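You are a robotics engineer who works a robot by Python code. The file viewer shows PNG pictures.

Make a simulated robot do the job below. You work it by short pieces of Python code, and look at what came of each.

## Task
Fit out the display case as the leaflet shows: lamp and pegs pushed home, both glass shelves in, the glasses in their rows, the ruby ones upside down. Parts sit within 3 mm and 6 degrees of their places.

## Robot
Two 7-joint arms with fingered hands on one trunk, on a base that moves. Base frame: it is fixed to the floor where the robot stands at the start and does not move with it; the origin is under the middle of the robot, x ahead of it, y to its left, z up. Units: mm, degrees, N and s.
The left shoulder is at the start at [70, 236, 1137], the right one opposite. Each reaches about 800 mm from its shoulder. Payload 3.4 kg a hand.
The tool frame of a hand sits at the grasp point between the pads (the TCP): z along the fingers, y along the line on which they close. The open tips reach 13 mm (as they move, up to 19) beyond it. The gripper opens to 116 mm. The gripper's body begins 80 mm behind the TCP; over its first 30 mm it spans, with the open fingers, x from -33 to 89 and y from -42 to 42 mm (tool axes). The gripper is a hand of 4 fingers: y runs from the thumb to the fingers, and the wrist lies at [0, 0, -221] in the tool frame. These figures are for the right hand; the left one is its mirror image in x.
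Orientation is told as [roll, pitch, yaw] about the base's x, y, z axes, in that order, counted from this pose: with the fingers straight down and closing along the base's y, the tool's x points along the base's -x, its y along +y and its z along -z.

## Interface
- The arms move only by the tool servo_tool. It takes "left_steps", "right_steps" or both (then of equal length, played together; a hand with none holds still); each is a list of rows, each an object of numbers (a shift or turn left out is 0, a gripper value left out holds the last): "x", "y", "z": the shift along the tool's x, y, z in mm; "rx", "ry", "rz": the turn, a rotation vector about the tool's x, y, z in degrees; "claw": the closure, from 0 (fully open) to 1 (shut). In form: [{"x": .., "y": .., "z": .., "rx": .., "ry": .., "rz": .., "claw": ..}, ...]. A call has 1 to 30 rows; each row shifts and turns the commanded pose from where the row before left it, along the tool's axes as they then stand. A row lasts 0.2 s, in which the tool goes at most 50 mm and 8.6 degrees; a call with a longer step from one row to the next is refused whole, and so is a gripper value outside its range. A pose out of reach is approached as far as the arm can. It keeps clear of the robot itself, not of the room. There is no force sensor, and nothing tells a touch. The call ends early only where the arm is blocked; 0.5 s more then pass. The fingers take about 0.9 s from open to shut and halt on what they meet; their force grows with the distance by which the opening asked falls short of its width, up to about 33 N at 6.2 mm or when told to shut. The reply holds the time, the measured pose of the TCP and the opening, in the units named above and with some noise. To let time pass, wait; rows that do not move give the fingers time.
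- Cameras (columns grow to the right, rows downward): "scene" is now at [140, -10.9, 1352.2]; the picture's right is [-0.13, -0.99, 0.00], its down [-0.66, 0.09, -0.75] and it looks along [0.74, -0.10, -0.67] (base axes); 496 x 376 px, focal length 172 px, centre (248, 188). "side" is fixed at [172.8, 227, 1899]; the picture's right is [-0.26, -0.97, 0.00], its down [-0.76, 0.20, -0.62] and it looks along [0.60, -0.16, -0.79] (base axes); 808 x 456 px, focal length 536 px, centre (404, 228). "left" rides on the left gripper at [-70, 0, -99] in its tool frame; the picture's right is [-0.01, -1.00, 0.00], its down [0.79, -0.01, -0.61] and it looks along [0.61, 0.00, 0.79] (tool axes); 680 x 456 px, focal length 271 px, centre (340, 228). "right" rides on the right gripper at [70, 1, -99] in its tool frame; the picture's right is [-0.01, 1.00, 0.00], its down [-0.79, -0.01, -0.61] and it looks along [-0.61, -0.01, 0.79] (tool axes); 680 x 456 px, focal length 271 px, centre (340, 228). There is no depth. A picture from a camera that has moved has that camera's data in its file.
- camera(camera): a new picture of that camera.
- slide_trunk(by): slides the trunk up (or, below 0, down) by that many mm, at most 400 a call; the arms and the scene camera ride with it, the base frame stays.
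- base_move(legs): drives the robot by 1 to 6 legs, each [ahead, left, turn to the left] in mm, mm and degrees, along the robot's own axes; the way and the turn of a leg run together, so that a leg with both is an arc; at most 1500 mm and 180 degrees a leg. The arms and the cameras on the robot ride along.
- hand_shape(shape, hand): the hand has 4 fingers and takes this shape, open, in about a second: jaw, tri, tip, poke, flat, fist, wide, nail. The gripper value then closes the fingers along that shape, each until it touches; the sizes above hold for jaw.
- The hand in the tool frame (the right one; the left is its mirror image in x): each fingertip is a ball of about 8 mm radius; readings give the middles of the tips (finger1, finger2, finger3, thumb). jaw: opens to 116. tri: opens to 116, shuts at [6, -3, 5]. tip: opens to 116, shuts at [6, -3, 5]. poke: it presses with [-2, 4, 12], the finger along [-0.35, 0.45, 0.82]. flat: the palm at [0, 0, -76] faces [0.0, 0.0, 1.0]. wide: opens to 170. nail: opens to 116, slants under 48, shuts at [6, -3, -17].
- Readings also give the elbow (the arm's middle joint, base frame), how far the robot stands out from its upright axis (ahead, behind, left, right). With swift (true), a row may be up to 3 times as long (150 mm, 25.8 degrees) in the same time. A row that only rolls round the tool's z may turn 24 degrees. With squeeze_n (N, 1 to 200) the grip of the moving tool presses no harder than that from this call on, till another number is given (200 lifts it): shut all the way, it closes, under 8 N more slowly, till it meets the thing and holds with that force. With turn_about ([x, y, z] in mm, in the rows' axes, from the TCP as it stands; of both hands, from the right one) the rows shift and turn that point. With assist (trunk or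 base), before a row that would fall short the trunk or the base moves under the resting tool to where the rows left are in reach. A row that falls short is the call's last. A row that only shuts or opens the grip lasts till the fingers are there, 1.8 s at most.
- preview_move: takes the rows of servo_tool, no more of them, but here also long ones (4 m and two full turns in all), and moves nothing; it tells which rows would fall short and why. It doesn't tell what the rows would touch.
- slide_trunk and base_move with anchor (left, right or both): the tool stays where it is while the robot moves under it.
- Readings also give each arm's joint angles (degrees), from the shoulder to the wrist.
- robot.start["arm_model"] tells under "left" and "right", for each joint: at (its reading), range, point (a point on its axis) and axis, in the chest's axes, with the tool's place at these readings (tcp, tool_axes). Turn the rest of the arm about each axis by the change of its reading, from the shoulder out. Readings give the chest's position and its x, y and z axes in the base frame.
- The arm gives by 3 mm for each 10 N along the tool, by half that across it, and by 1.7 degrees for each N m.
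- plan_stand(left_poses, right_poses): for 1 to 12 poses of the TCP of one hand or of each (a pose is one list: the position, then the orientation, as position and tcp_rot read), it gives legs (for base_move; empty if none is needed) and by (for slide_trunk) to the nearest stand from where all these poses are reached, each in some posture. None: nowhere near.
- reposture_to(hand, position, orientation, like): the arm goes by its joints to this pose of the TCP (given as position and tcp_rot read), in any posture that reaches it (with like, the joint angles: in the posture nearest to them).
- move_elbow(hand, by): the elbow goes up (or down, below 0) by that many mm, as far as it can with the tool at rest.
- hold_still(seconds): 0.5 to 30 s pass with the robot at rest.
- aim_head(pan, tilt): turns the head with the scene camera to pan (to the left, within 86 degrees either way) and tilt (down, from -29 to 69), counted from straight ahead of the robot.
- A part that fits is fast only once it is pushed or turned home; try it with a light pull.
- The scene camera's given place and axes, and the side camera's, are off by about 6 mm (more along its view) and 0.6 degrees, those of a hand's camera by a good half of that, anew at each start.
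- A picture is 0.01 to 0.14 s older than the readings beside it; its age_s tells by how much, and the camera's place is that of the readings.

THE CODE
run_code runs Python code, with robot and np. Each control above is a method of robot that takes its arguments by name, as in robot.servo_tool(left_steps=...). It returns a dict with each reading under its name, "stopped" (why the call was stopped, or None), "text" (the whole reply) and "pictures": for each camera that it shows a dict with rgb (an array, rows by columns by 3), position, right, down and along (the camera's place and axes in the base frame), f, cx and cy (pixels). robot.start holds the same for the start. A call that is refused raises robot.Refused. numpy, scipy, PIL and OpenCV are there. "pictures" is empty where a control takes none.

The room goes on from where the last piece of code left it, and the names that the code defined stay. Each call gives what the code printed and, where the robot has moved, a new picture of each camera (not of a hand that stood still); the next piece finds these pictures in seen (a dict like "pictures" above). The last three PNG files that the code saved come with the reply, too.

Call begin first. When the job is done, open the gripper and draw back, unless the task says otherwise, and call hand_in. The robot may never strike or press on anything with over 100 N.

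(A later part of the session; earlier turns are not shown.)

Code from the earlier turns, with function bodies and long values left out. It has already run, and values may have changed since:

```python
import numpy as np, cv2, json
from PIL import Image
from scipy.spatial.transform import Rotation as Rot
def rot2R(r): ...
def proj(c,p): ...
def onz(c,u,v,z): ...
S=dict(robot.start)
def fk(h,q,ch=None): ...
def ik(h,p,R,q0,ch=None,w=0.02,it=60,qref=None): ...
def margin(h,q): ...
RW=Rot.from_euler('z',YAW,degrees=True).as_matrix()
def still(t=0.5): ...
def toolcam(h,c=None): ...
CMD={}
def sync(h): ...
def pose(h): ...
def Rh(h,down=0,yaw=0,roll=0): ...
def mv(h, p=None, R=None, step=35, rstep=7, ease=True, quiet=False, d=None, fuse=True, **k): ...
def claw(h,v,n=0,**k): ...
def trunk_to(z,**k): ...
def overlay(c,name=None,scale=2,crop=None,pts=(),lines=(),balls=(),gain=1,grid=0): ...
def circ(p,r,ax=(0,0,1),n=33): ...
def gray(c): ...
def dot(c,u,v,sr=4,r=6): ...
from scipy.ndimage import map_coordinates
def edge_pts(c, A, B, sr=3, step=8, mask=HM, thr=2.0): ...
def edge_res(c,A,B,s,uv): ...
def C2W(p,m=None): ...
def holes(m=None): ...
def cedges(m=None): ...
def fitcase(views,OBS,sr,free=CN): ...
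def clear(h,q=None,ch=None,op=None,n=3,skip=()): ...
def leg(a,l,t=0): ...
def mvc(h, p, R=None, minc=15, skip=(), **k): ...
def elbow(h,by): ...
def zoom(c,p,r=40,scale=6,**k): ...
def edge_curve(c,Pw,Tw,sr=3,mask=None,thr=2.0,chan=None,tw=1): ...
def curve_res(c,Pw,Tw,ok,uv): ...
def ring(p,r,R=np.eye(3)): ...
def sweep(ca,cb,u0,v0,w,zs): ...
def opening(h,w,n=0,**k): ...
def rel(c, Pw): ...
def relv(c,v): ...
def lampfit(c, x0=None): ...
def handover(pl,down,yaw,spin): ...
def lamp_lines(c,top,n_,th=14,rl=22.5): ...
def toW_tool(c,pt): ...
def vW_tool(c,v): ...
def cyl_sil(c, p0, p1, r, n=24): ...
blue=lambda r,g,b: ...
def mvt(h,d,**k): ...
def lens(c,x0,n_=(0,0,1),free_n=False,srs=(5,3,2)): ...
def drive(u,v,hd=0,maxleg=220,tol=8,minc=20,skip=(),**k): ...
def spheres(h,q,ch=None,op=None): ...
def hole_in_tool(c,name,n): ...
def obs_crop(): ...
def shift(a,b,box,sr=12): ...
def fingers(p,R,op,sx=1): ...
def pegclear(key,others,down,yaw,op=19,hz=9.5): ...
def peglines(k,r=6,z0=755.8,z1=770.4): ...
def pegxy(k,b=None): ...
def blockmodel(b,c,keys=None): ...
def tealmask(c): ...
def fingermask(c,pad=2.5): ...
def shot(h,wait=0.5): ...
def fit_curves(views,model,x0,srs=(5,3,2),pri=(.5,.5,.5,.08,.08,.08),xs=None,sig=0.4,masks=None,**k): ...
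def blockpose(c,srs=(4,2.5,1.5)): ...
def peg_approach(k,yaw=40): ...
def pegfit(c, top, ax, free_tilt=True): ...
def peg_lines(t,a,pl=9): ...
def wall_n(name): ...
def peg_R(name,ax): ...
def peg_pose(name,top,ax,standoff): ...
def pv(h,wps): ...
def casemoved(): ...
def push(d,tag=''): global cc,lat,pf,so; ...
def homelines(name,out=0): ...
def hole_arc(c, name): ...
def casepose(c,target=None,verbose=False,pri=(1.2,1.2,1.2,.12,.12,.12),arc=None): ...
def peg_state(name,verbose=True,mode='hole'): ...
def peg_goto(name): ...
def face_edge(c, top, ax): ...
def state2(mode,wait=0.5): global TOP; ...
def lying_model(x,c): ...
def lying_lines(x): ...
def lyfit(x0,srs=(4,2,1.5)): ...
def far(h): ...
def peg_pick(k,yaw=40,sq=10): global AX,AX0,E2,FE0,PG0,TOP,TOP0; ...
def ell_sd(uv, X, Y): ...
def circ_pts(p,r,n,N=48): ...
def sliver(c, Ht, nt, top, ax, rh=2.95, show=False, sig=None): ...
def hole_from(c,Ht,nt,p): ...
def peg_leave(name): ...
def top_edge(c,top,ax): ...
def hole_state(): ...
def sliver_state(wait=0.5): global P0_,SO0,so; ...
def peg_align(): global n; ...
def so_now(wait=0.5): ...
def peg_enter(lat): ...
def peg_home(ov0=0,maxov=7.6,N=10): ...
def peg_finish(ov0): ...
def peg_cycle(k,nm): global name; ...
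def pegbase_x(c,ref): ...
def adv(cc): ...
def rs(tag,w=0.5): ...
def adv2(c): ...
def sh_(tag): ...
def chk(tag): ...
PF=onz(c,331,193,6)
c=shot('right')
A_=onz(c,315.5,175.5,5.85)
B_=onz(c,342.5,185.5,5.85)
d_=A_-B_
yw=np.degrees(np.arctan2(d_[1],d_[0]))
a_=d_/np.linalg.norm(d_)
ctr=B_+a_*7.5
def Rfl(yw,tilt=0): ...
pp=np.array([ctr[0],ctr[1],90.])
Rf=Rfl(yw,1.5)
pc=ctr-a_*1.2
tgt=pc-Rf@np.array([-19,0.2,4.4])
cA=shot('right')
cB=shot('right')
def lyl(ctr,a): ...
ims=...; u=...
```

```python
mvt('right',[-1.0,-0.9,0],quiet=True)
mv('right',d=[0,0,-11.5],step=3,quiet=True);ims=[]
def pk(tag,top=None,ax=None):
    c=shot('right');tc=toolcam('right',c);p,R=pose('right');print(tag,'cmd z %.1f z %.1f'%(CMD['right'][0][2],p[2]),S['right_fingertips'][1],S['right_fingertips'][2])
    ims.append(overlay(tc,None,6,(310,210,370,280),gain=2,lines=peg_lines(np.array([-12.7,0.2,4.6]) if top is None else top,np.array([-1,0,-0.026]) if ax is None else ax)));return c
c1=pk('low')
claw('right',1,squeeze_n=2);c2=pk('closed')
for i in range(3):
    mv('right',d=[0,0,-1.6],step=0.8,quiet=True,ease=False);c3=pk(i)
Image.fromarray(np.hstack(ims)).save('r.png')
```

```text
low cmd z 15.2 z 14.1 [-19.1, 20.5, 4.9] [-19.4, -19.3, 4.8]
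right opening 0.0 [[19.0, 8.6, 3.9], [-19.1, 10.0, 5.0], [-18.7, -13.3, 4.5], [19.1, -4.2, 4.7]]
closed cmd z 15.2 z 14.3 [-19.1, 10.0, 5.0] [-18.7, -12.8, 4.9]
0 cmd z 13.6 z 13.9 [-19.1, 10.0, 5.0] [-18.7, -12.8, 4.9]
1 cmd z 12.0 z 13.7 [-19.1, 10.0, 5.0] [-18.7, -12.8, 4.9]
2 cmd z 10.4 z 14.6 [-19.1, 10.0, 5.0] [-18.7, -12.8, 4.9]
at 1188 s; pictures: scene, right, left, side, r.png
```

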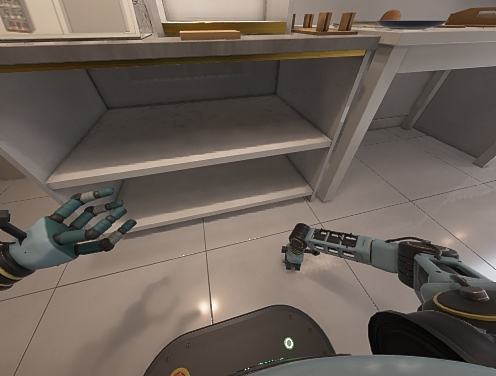

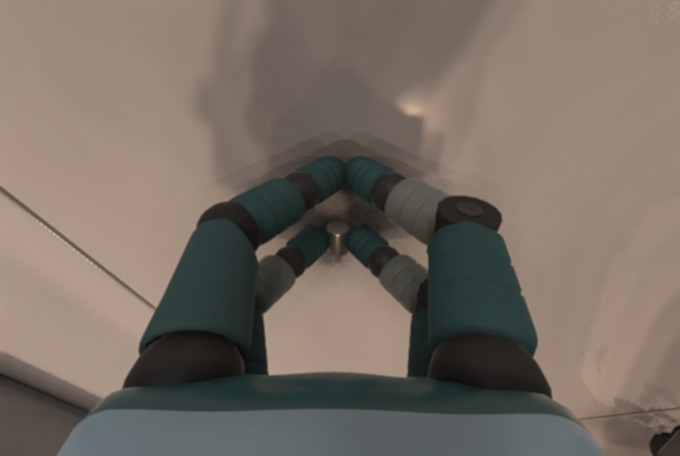

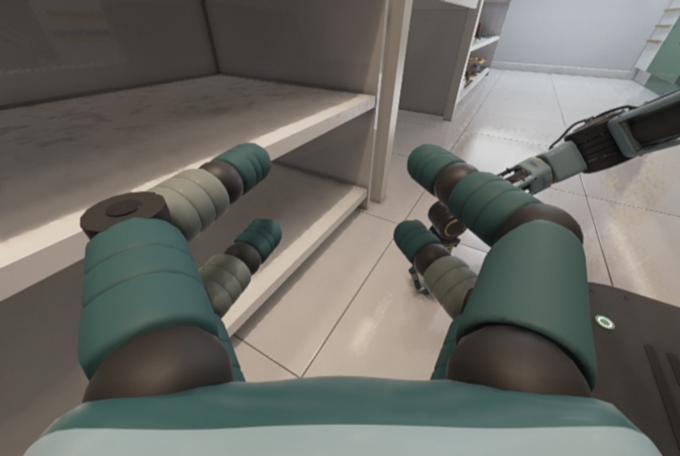

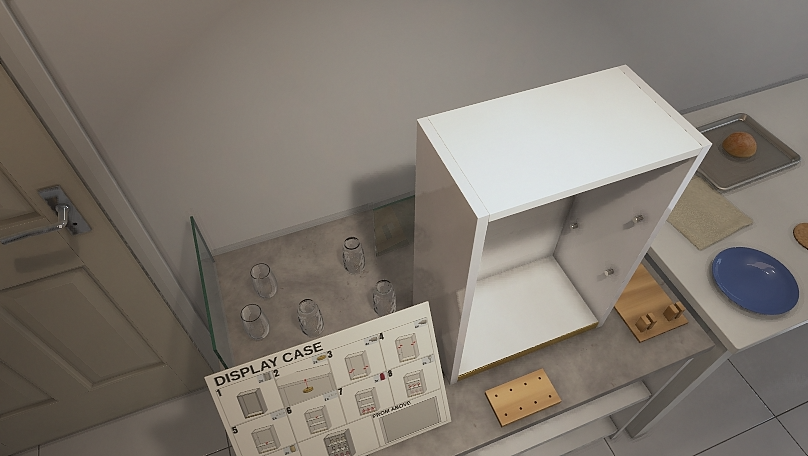

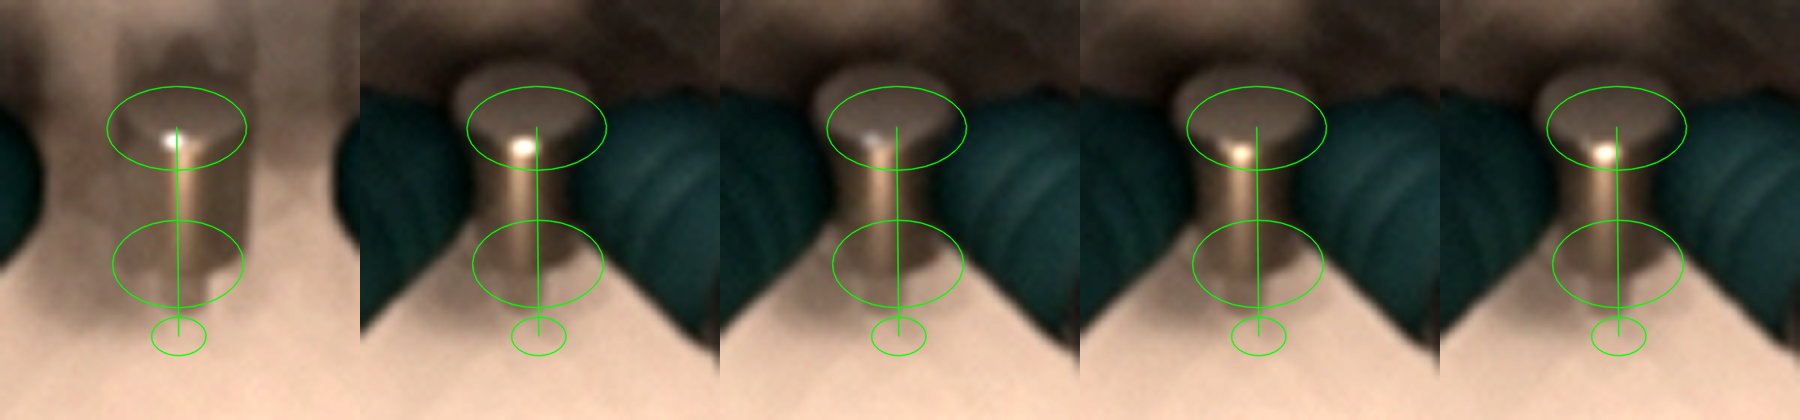

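```python
mv('right',d=[0,0,4.6],step=1.5,quiet=True,ease=False)
opening('right',22);mv('right',d=[0,0,30],step=8,quiet=True)
trunk_to(520,anchor='right')
print(pose('left')[0],S['left_joint angles'],pose('right')[0])
for yawL in(-90,-75,-60):
  for pz in(95,130):
    RL=Rh('left',-5,yawL);tipL=np.array([-19,-66,5.]) 
    for tl in([-19,66,5],[-19,-66,5]):
        pL=np.array([190,-170,pz])-RL@np.array(tl,float)
        q,e=ik('left',pL,RL,S['left_joint angles']);print(yawL,pz,tl,pL.round(),q.round(),round(e,1),margin('left',q).min().round(),fk('left',q)[2][3].round())
```

```text
right opening 22.0 [[19.2, 19.1, 3.8], [-19.4, 19.4, 5.3], [-18.5, -18.6, 5.7], [19.0, -19.1, 5.0]]
chest [-211.97 -120.18  522.  ]
[188.55  52.49 463.7 ] [-33.3, 56.6, 31.2, 138.5, 133.5, -36.1, 27.5] [ 170.98 -402.95   46.3 ]
-90 95 [-19, 66, 5] [ 124. -167.   76.] [  8.  11. -37.  53. 126. -72. -40.] 0.0 34.0 [-86. 149. 256.]
-90 95 [-19, -66, 5] [ 256. -167.   76.] [ 31.   1. -39.  23. 130. -78. -41.] 32.4 21.0 [ 15. 105. 299.]
-90 130 [-19, 66, 5] [ 124. -167.  111.] [  4.  16. -38.  67. 126. -67. -33.] 0.0 38.0 [-103.  172.  256.]
-90 130 [-19, -66, 5] [ 256. -167.  111.] [ 35.   0. -39.  20. 131. -80. -40.] 10.8 18.0 [ 28. 100. 310.]
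-75 95 [-19, 66, 5] [ 125. -184.   76.] [ -4.   8. -31.  64. 127. -59. -45.] 0.0 31.0 [-142.  138.  248.]
-75 95 [-19, -66, 5] [ 253. -150.   76.] [ 31.  -2. -29.  12. 133. -76. -52.] 0.1 10.0 [ 15.  92. 300.]
-75 130 [-19, 66, 5] [ 125. -184.  111.] [ -8.  12. -32.  77. 125. -53. -38.] 0.0 35.0 [-158.  157.  251.]
-75 130 [-19, -66, 5] [ 253. -150.  111.] [ 17.   7. -31.  47. 131. -64. -37.] 0.0 30.0 [-41. 137. 269.]
-60 95 [-19, 66, 5] [ 131. -200.   76.] [-14.  -1. -23.  68. 127. -50. -54.] 0.0 22.0 [-187.   99.  251.]
-60 95 [-19, -66, 5] [ 245. -134.   76.] [  6.   3. -21.  50. 131. -57. -48.] 0.0 26.0 [-89. 120. 253.]
-60 130 [-19, 66, 5] [ 131. -200.  111.] [-18.   2. -26.  80. 124. -45. -47.] 0.0 25.0 [-206.  113.  254.]
-60 130 [-19, -66, 5] [ 245. -134.  111.] [  1.   7. -23.  65. 130. -51. -40.] 0.0 30.0 [-112.  138.  250.]
at 1193 s; pictures: scene, right, left, side
```

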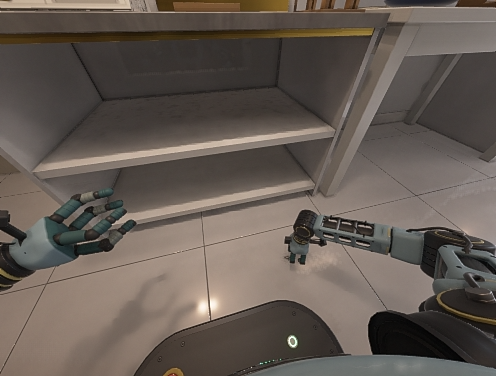

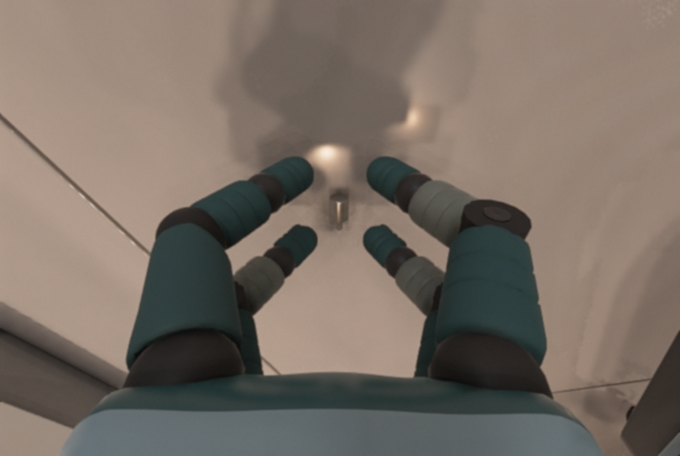

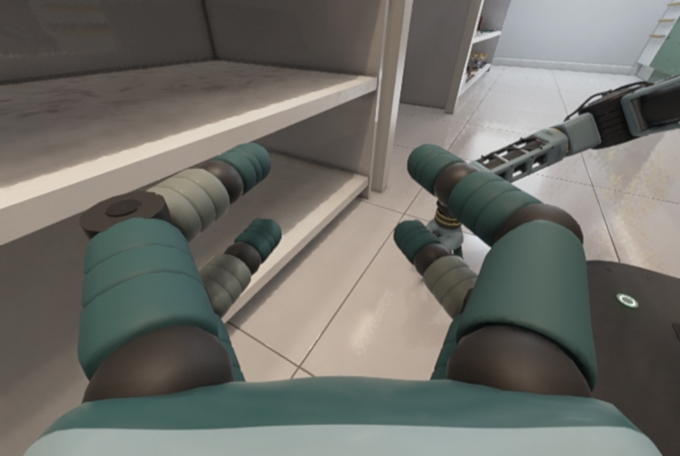

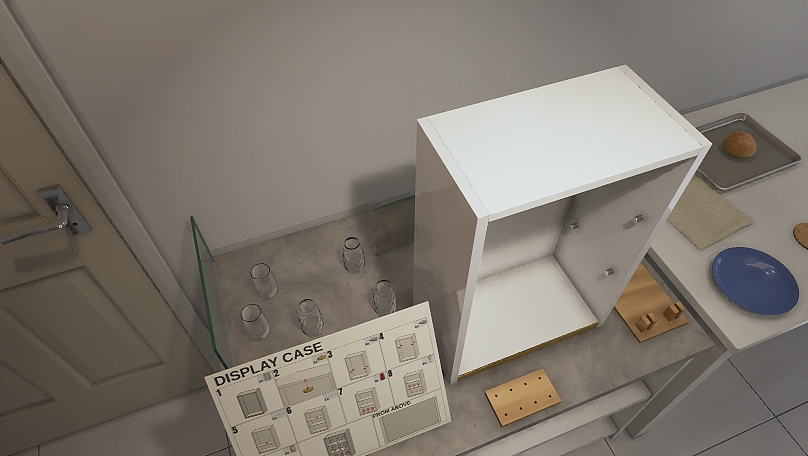

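```python
RL=Rh('left',-5,-90);tl=np.array([-19,66,5.]);AN=np.array([240,-150,150.]);pL=AN-RL@tl
opening('left',116)
print(pv('left',[([200,-60,300],Rh('left',0,-80)),(pL,RL)]))
mv('left',[200,-60,300],Rh('left',0,-80),quiet=True);mv('left',pL,RL,step=25)
print(np.array(S['left_elbow'])@RW)
Rr=Rfl(90,0);tR=AN+[0,0,11.5]-Rr@np.array([-19,0.2,4.4])
print(pv('right',[([200,-330,200],Rfl(80,0)),(tR+[0,0,30],Rr),(tR,Rr)]))
mv('right',[200,-330,200],Rfl(80,0),quiet=True);mv('right',tR+[0,0,22],Rr,step=25)
```

```text
left opening 114.9 [[-18.8, 66.2, 4.0], [19.8, 65.9, 5.5], [18.7, -66.0, 4.4], [-19.0, -66.5, 4.4]]
True
left -> [ 174.   -146.67  130.64] err [ 0.3 -0.2 -0.3] [ 0.   -0.06  0.  ] q [ 10  15 -34  64 125 -70 -28] open 114.9
[-72.72 173.55 259.4 ]
True
right -> [ 240.2 -169.   187.9] err [ 1.2  0.7 -3.3] [-0.2  0.3  0.1] q [  56   21  -69   93   59  -98 -116] open 22.0
at 1203 s; pictures: scene, right, left, side
```

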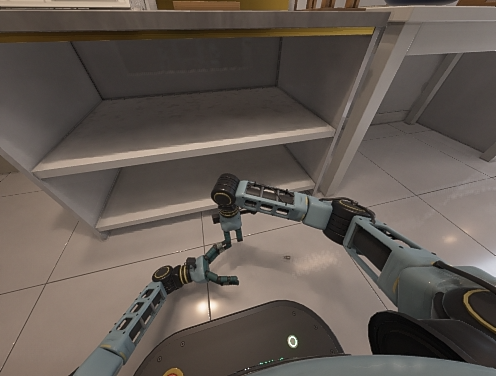

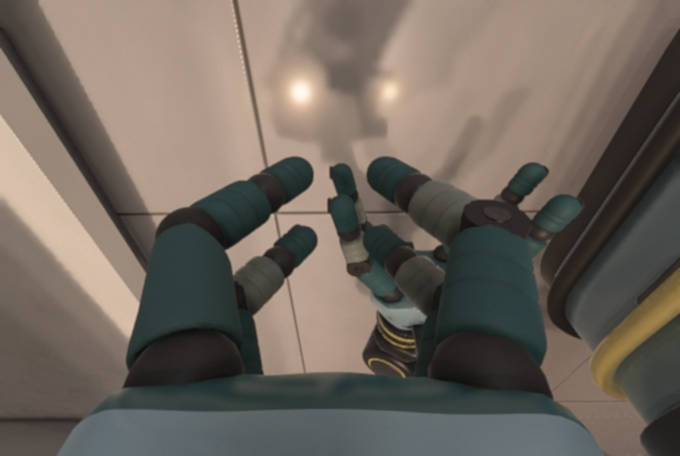

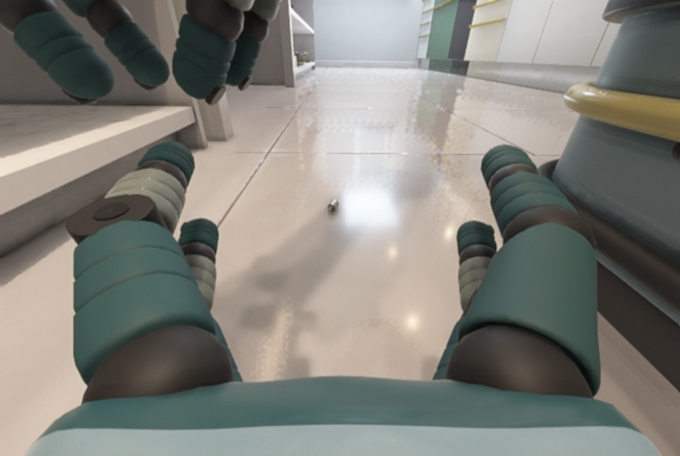

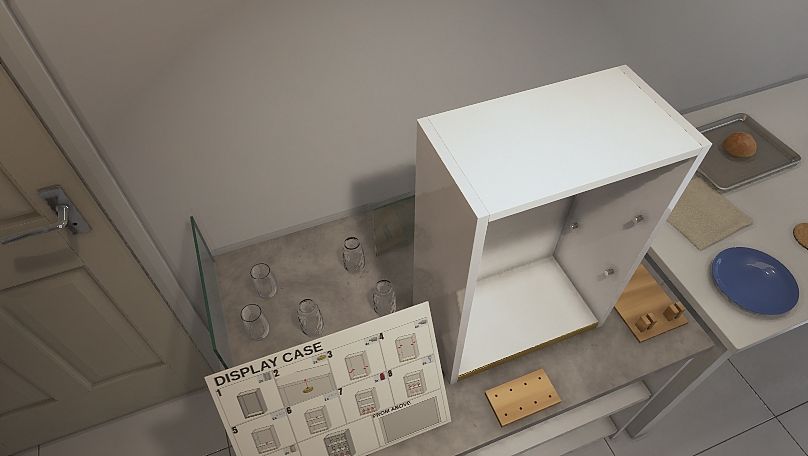

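```python
still(0.5);sync('right')
mv('right',tR+[0,0,3],Rr,step=6)
cR=shot('right');cL=shot('left',0)
pl,Rl=pose('left');ball=pl+Rl@np.array(S['left_fingertips'][0]);pr_,Rr_=pose('right');rt=[pr_+Rr_@np.array(t) for t in S['right_fingertips']]
print(ball,rel(cR,ball),rt[1],rt[2])
a=overlay(cR,None,7,(295,195,385,285),balls=[(ball,8)]+[(t,8) for t in rt],gain=2,grid=10)
u=proj(cL,ball);b=overlay(cL,None,3.5,(u[0]-90,u[1]-120,u[0]+90,u[1]+60),balls=[(ball,8)]+[(t,8) for t in rt],gain=2,grid=20)
Image.fromarray(np.hstack([a,b[:630]])).save('r.png')
```

```text
right -> [ 240.2 -169.   168.9] err [-1.8 -0.5  0.5] [-0.1  0.2 -0. ] q [  55   22  -70   92   58  -96 -116] open 22.0
[ 240.3  -148.91  149.33] [-20.49  -2.3   19.77] [ 218.98 -150.22  163.93] [ 256.98 -151.06  163.4 ]
at 1206 s; pictures: scene, right, side, r.png
```

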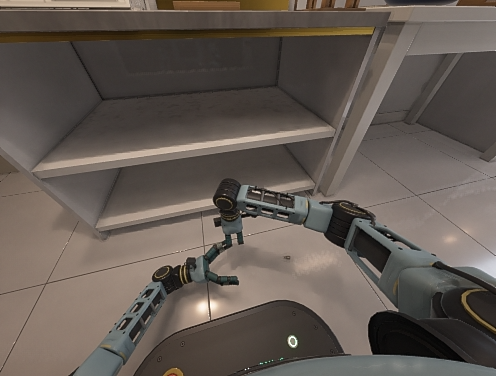

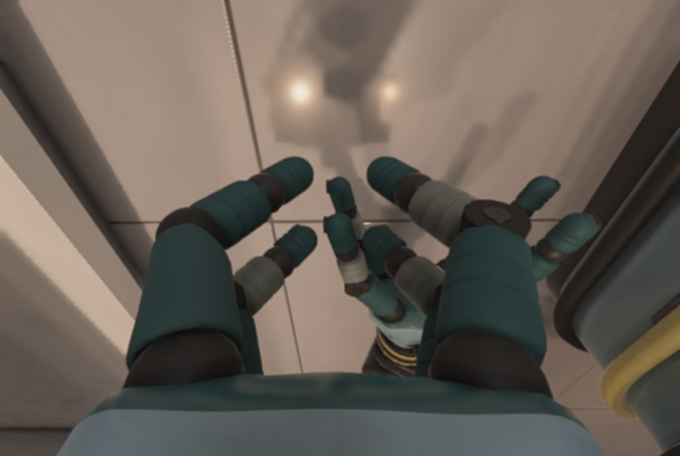

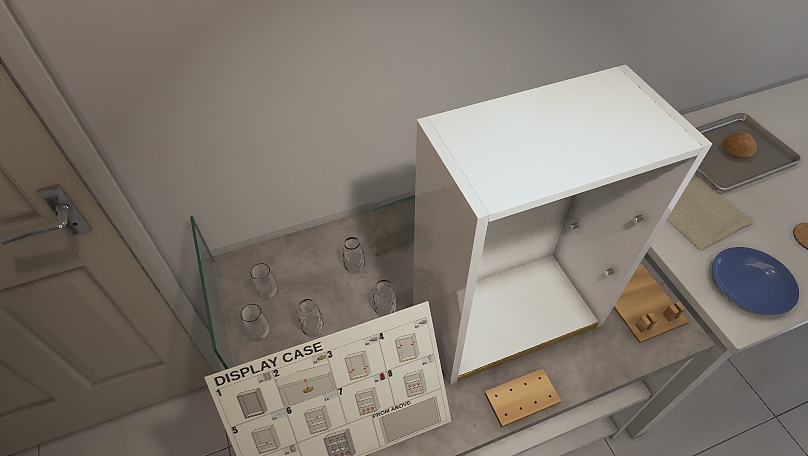

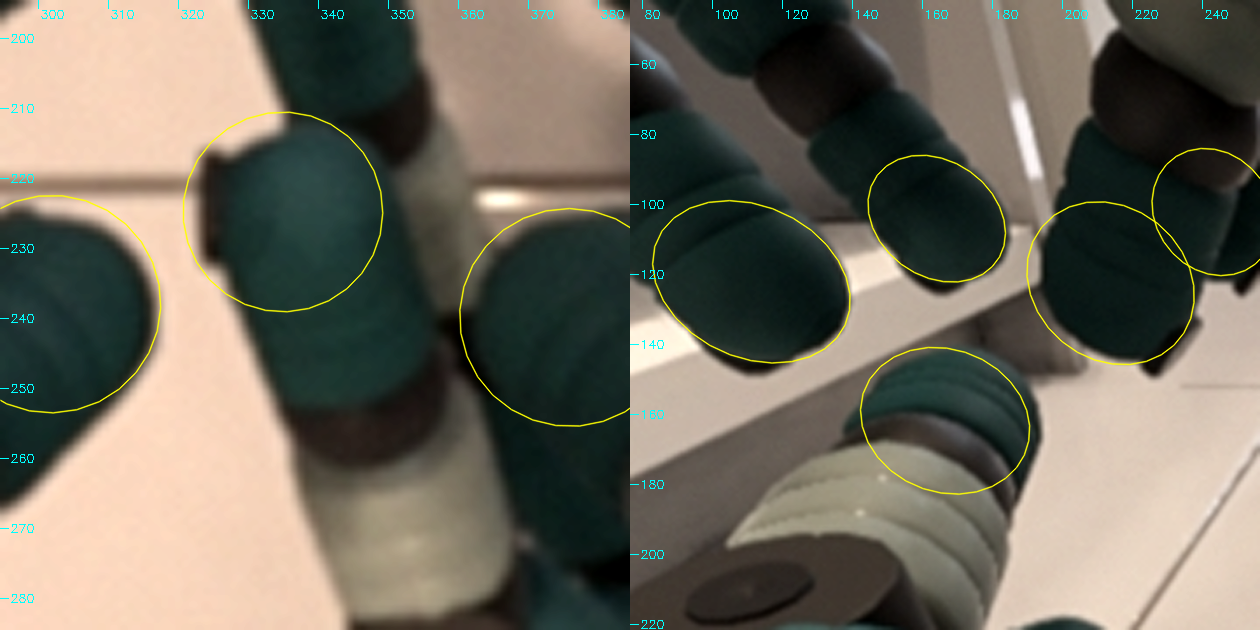

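```python
ANV=CMD['right'][0]+Rr@np.array([-20.3,-0.9,19.8]);print(ANV)
mv('right',d=[0,0,25],step=10,quiet=True)
mv('right',[200,-330,170],Rfl(80,0),quiet=True)
Rf=Rfl(yw,0.5);tgt=ctr-a_*1.2-Rf@np.array([-19,0.2,4.4])
mv('right',tgt+[0,0,50],Rf,quiet=True);still(0.5);sync('right');mv('right',tgt+[0,0,14],Rf,step=8);cB=shot('right')
u=proj(cB,ctr);Image.fromarray(np.hstack([overlay(cB,None,8,(305,190,375,265),lines=lyl(ctr,a_),gain=2,grid=10),overlay(cB,None,8,(305,190,375,265),gain=2,grid=10)])).save('r.png');print(rel(cB,ctr),S['right_fingertips'])
```

```text
[ 241.1 -148.7  149.1]
right -> [ 170.6  -402.51   24.42] err [ 1.2  0.1 -0.5] [ 0.26  0.11 -0.13] q [  30   57  -67   99   54  -67 -116] open 22.0
[-19.55  -0.04  17.83] [[19.2, 19.1, 3.8], [-19.4, 19.4, 5.3], [-18.5, -18.6, 5.7], [19.0, -19.1, 5.0]]
at 1214 s; pictures: scene, right, side, r.png
```

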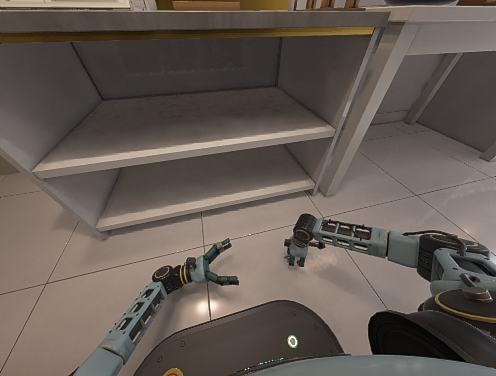

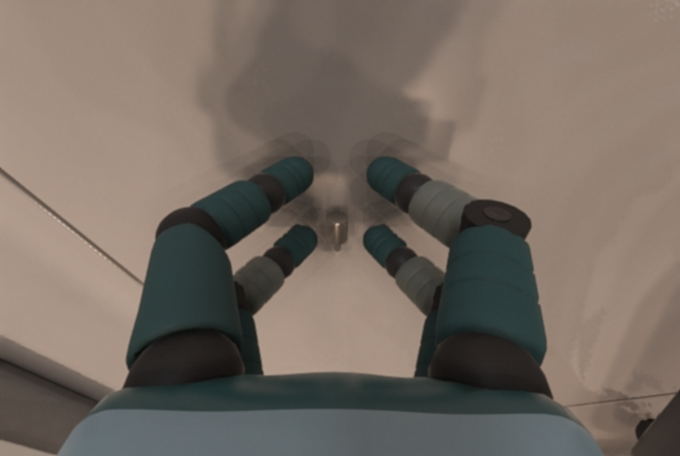

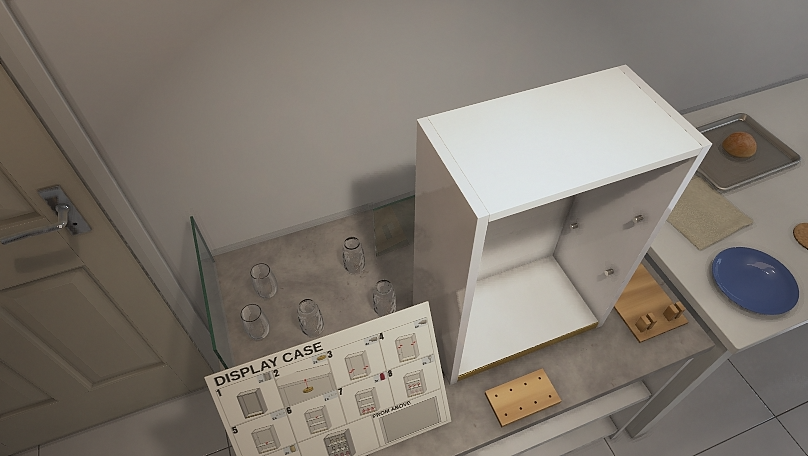

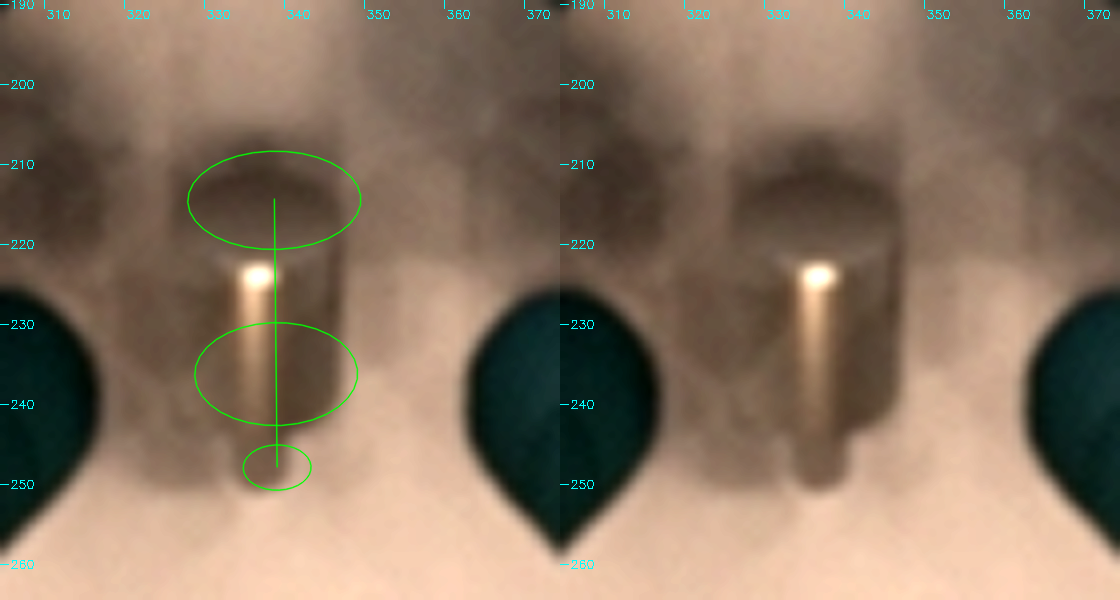

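```python
ims=[]
mvt('right',[0,-1.4,0],quiet=True)
mv('right',d=[0,0,-9.6],step=3,quiet=True);c1=pk('low')
claw('right',1,squeeze_n=3);c2=pk('closed')
mv('right',d=[0,0,6],step=3,quiet=True,ease=False);c3=pk('lifted');still(2);c4=pk('later')
Image.fromarray(np.hstack(ims)).save('r.png')
```

```text
low cmd z 14.8 z 14.2 [-18.7, 18.9, 4.2] [-18.5, -18.6, 5.7]
right opening 0.0 [[19.3, 8.0, 4.6], [-19.3, 13.7, 3.6], [-19.4, -11.8, 3.8], [19.7, -4.5, 4.0]]
closed cmd z 14.8 z 14.1 [-19.6, 13.0, 4.9] [-19.4, -11.8, 3.8]
lifted cmd z 20.8 z 19.9 [-19.6, 13.0, 4.9] [-19.4, -11.8, 3.8]
later cmd z 20.8 z 19.8 [-19.6, 13.0, 4.9] [-19.4, -11.8, 3.8]
at 1223 s; pictures: scene, right, side, r.png
```

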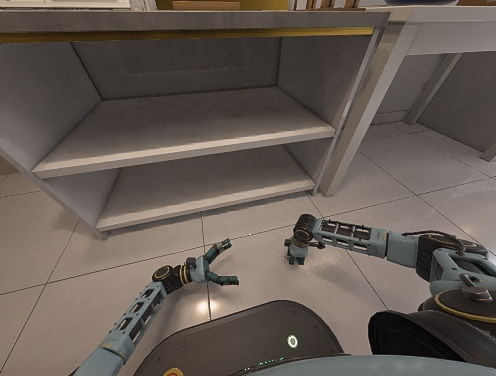

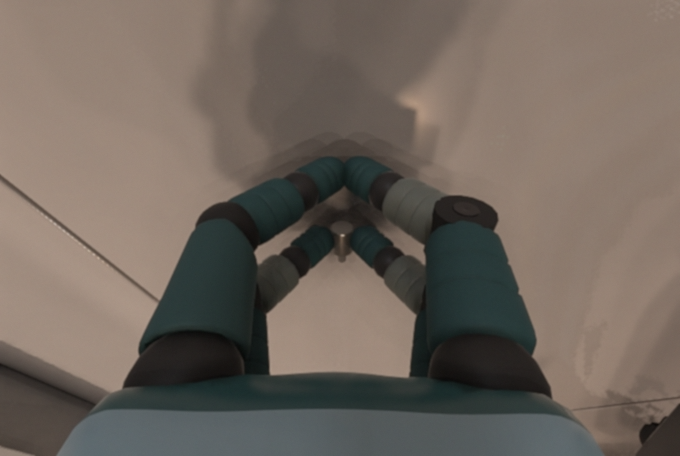

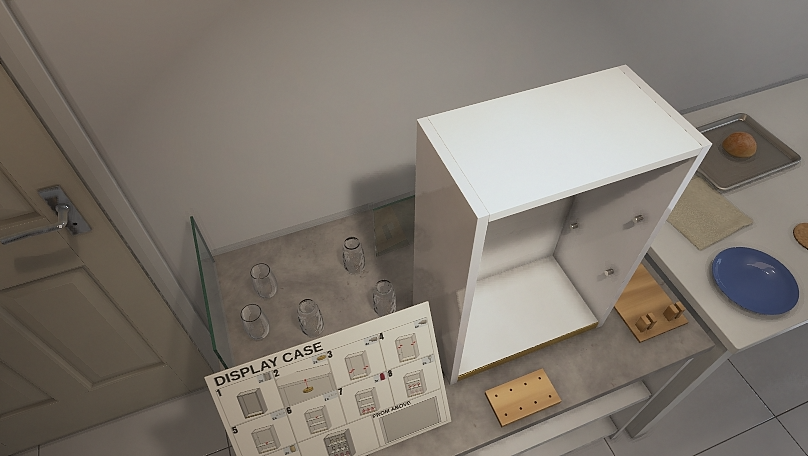

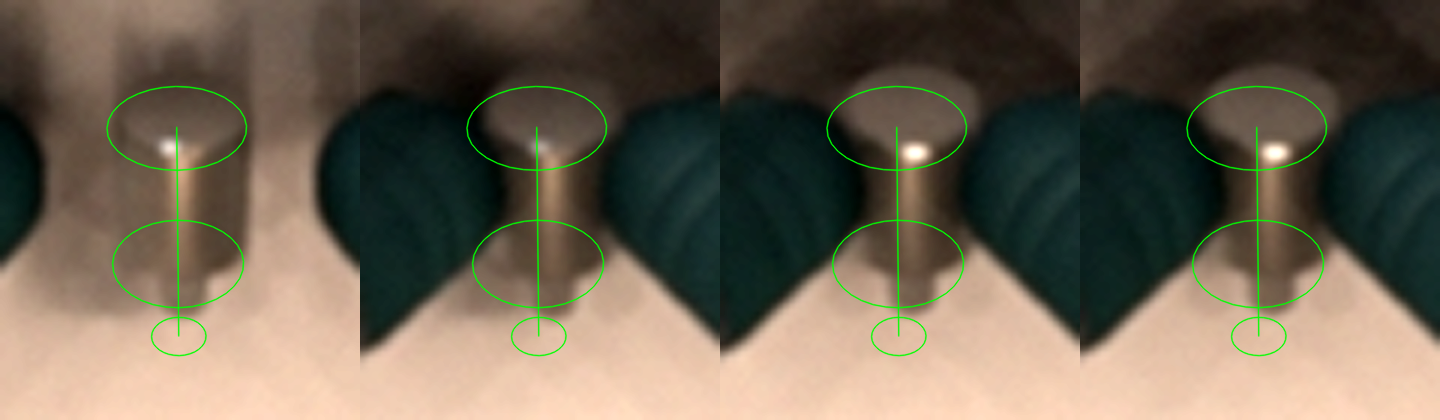

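```python
ims=[];Ra=Rfl(99,0)
mv('right',[175,-380,120],Rfl(75,0),step=25,quiet=True)
mv('right',ANV-Ra@np.array([-19.5,1.3,48]),Ra,step=25,quiet=True)
mv('right',ANV-Ra@np.array([-19.5,1.3,26]),Ra,step=6);cR=pk('above');cL=shot('left',0)
pl,Rl=pose('left');ball=pl+Rl@np.array(S['left_fingertips'][0]);print(rel(cR,ball))
a=overlay(cR,None,7,(295,195,385,285),gain=2,grid=10,balls=[(ANV,7.3)])
u=proj(cL,ball);b=overlay(cL,None,3.5,(u[0]-90,u[1]-120,u[0]+90,u[1]+60),gain=2,grid=20)
Image.fromarray(np.hstack([a,b[:630]])).save('r.png')
```

```text
right -> [ 245.43 -167.76  175.1 ] err [ 0.2 -1.6  1.2] [ 0.   0.  -0.3] q [  57   21  -71   91   59  -96 -125] open 0.0
above cmd z 175.1 z 176.1 [-19.6, 13.0, 4.9] [-18.9, -10.3, 3.9]
[-19.77   1.86  26.4 ]
at 1229 s; pictures: scene, right, side, r.png
```

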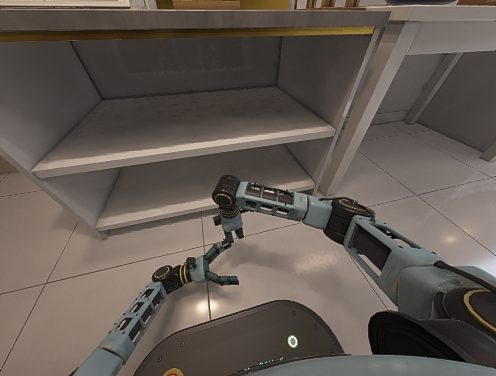

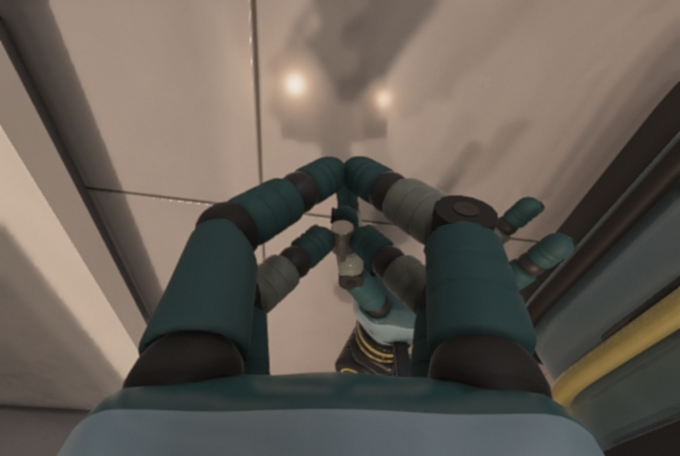

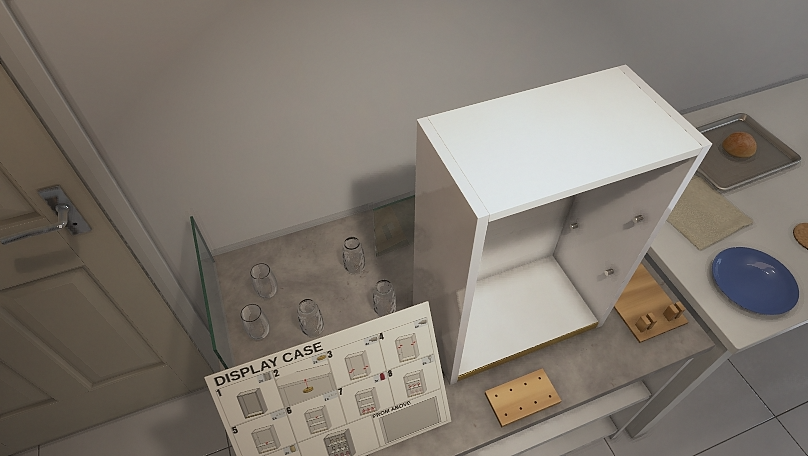

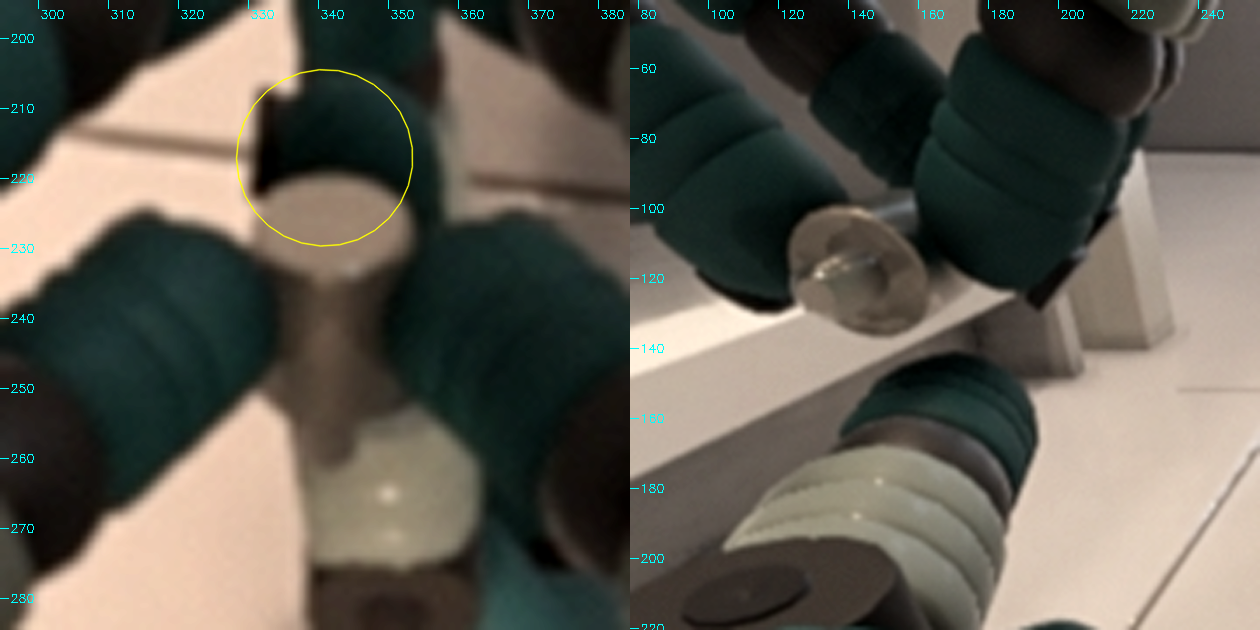

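```python
ims=[];imL=[]
def pk2(tag):
    c=pk(tag,np.array([-12.7,1.3,4.4]),np.array([-1.,0,0]));imL.append(overlay(shot('left',0),None,3,(100,70,220,190),gain=2));return c
mvt('right',[0,1.8,4.0],step=2.5,quiet=True,ease=False);c=pk2('touch')
for i in range(3):
    mvt('right',[0,0,1.7],step=0.85,quiet=True,ease=False);c=pk2(i)
Image.fromarray(np.vstack([np.hstack(ims),np.hstack(imL)])).save('r.png')
```

```text
touch cmd z 171.1 z 170.4 [-19.2, 12.1, 4.7] [-18.9, -10.3, 3.9]
0 cmd z 169.4 z 168.4 [-19.2, 12.1, 4.7] [-18.9, -10.3, 3.9]
1 cmd z 167.7 z 169.3 [-19.2, 12.1, 4.7] [-18.9, -10.3, 3.9]
2 cmd z 166.0 z 168.4 [-19.2, 12.1, 4.7] [-18.9, -10.3, 3.9]
at 1235 s; pictures: scene, right, left, side, r.png
```

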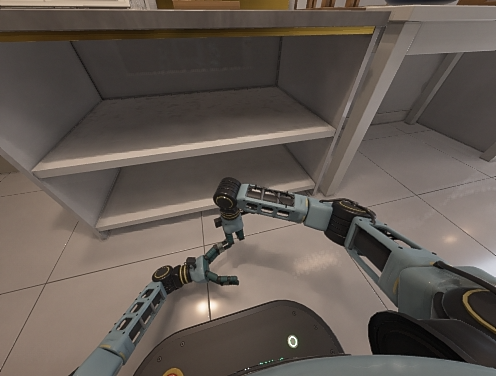

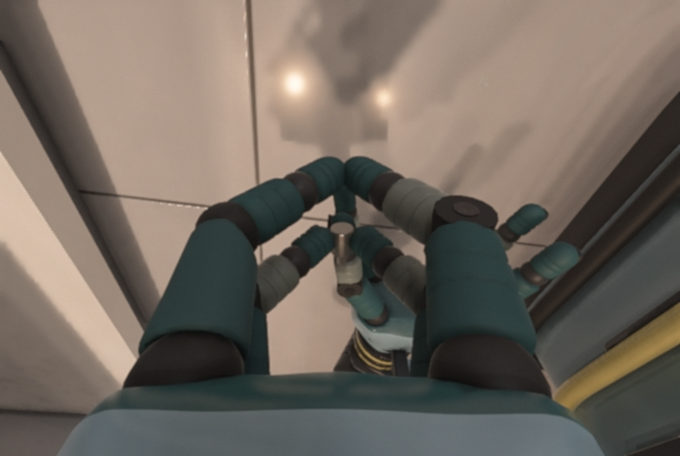

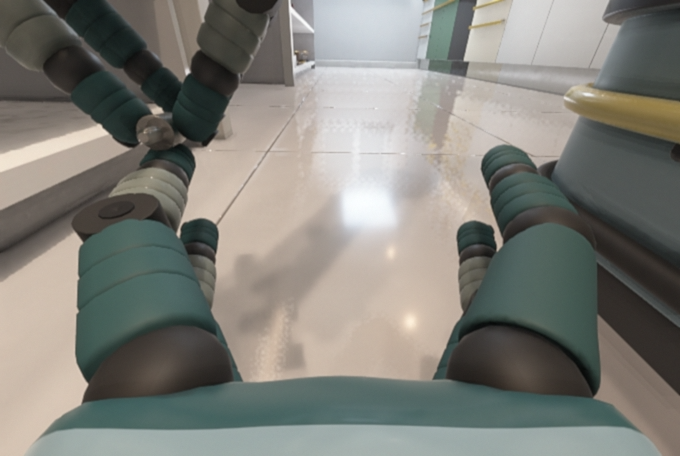

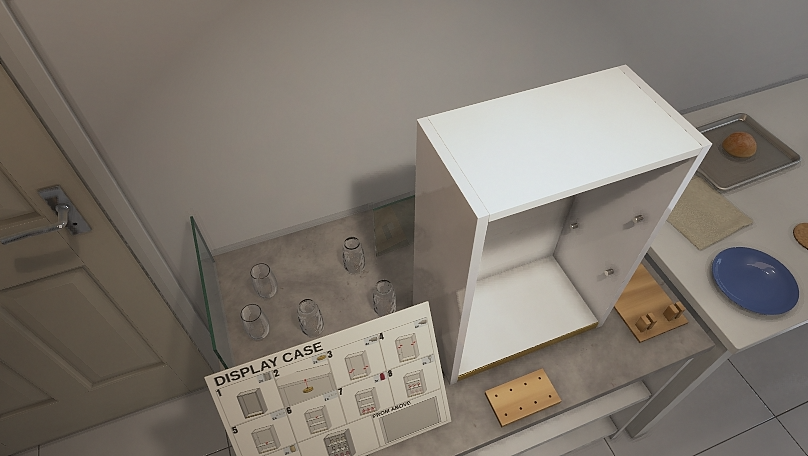

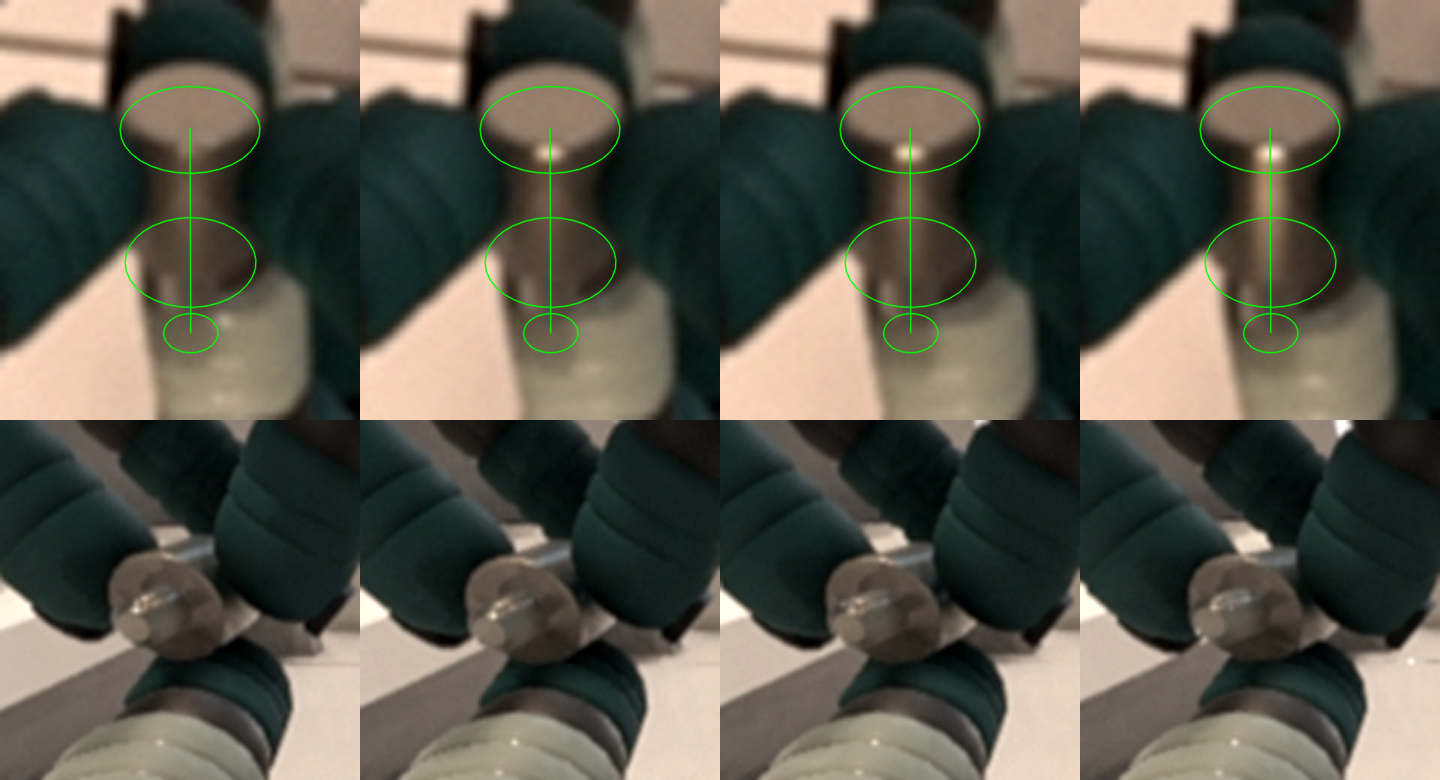

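```python
ims=[];imL=[]
def face_top(c):
    G=cv2.GaussianBlur(gray(c),(0,0),0.6);k=np.arange(215,232,0.25);pr=np.mean([map_coordinates(G,[k,np.full_like(k,341.2+o)],order=1) for o in(-1,0,1)],0);g_=pr[4:]-pr[:-4];j=g_.argmax();w=np.clip(g_-0.7*g_[j],0,None)*(abs(np.arange(len(g_))-j)<7);return (w*k[2:-2]).sum()/w.sum()
tc=toolcam('right');goal=proj(tc,np.array([-12.7,1.3,4.4+5.8]))[1];print('goal',goal,'now',face_top(c))
for i in range(5):
    mvt('right',[0,0,1.4],step=0.7,quiet=True,ease=False);c=pk2(i);ft=face_top(c);print('  face top',ft)
    if ft>goal-0.3:break
Image.fromarray(np.vstack([np.hstack(ims),np.hstack(imL)])).save('r.png')
```

```text
goal 223.9199199392817 now 221.61976273064744
0 cmd z 164.6 z 167.6 [-19.2, 12.1, 4.7] [-18.9, -10.3, 3.9]
  face top 221.85415395507664
1 cmd z 163.2 z 165.4 [-19.4, 13.2, 4.6] [-18.9, -10.3, 3.9]
  face top 222.95231272330898
2 cmd z 161.8 z 162.6 [-18.4, 11.3, 4.2] [-18.7, -8.5, 3.9]
  face top 218.63607687706488
3 cmd z 160.4 z 161.9 [-18.4, 11.3, 4.2] [-18.7, -8.5, 3.9]
  face top 218.7920507995665
4 cmd z 159.0 z 160.0 [-18.4, 11.3, 4.2] [-18.7, -8.5, 3.9]
  face top 218.52171878714387
at 1242 s; pictures: scene, right, left, side, r.png
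```

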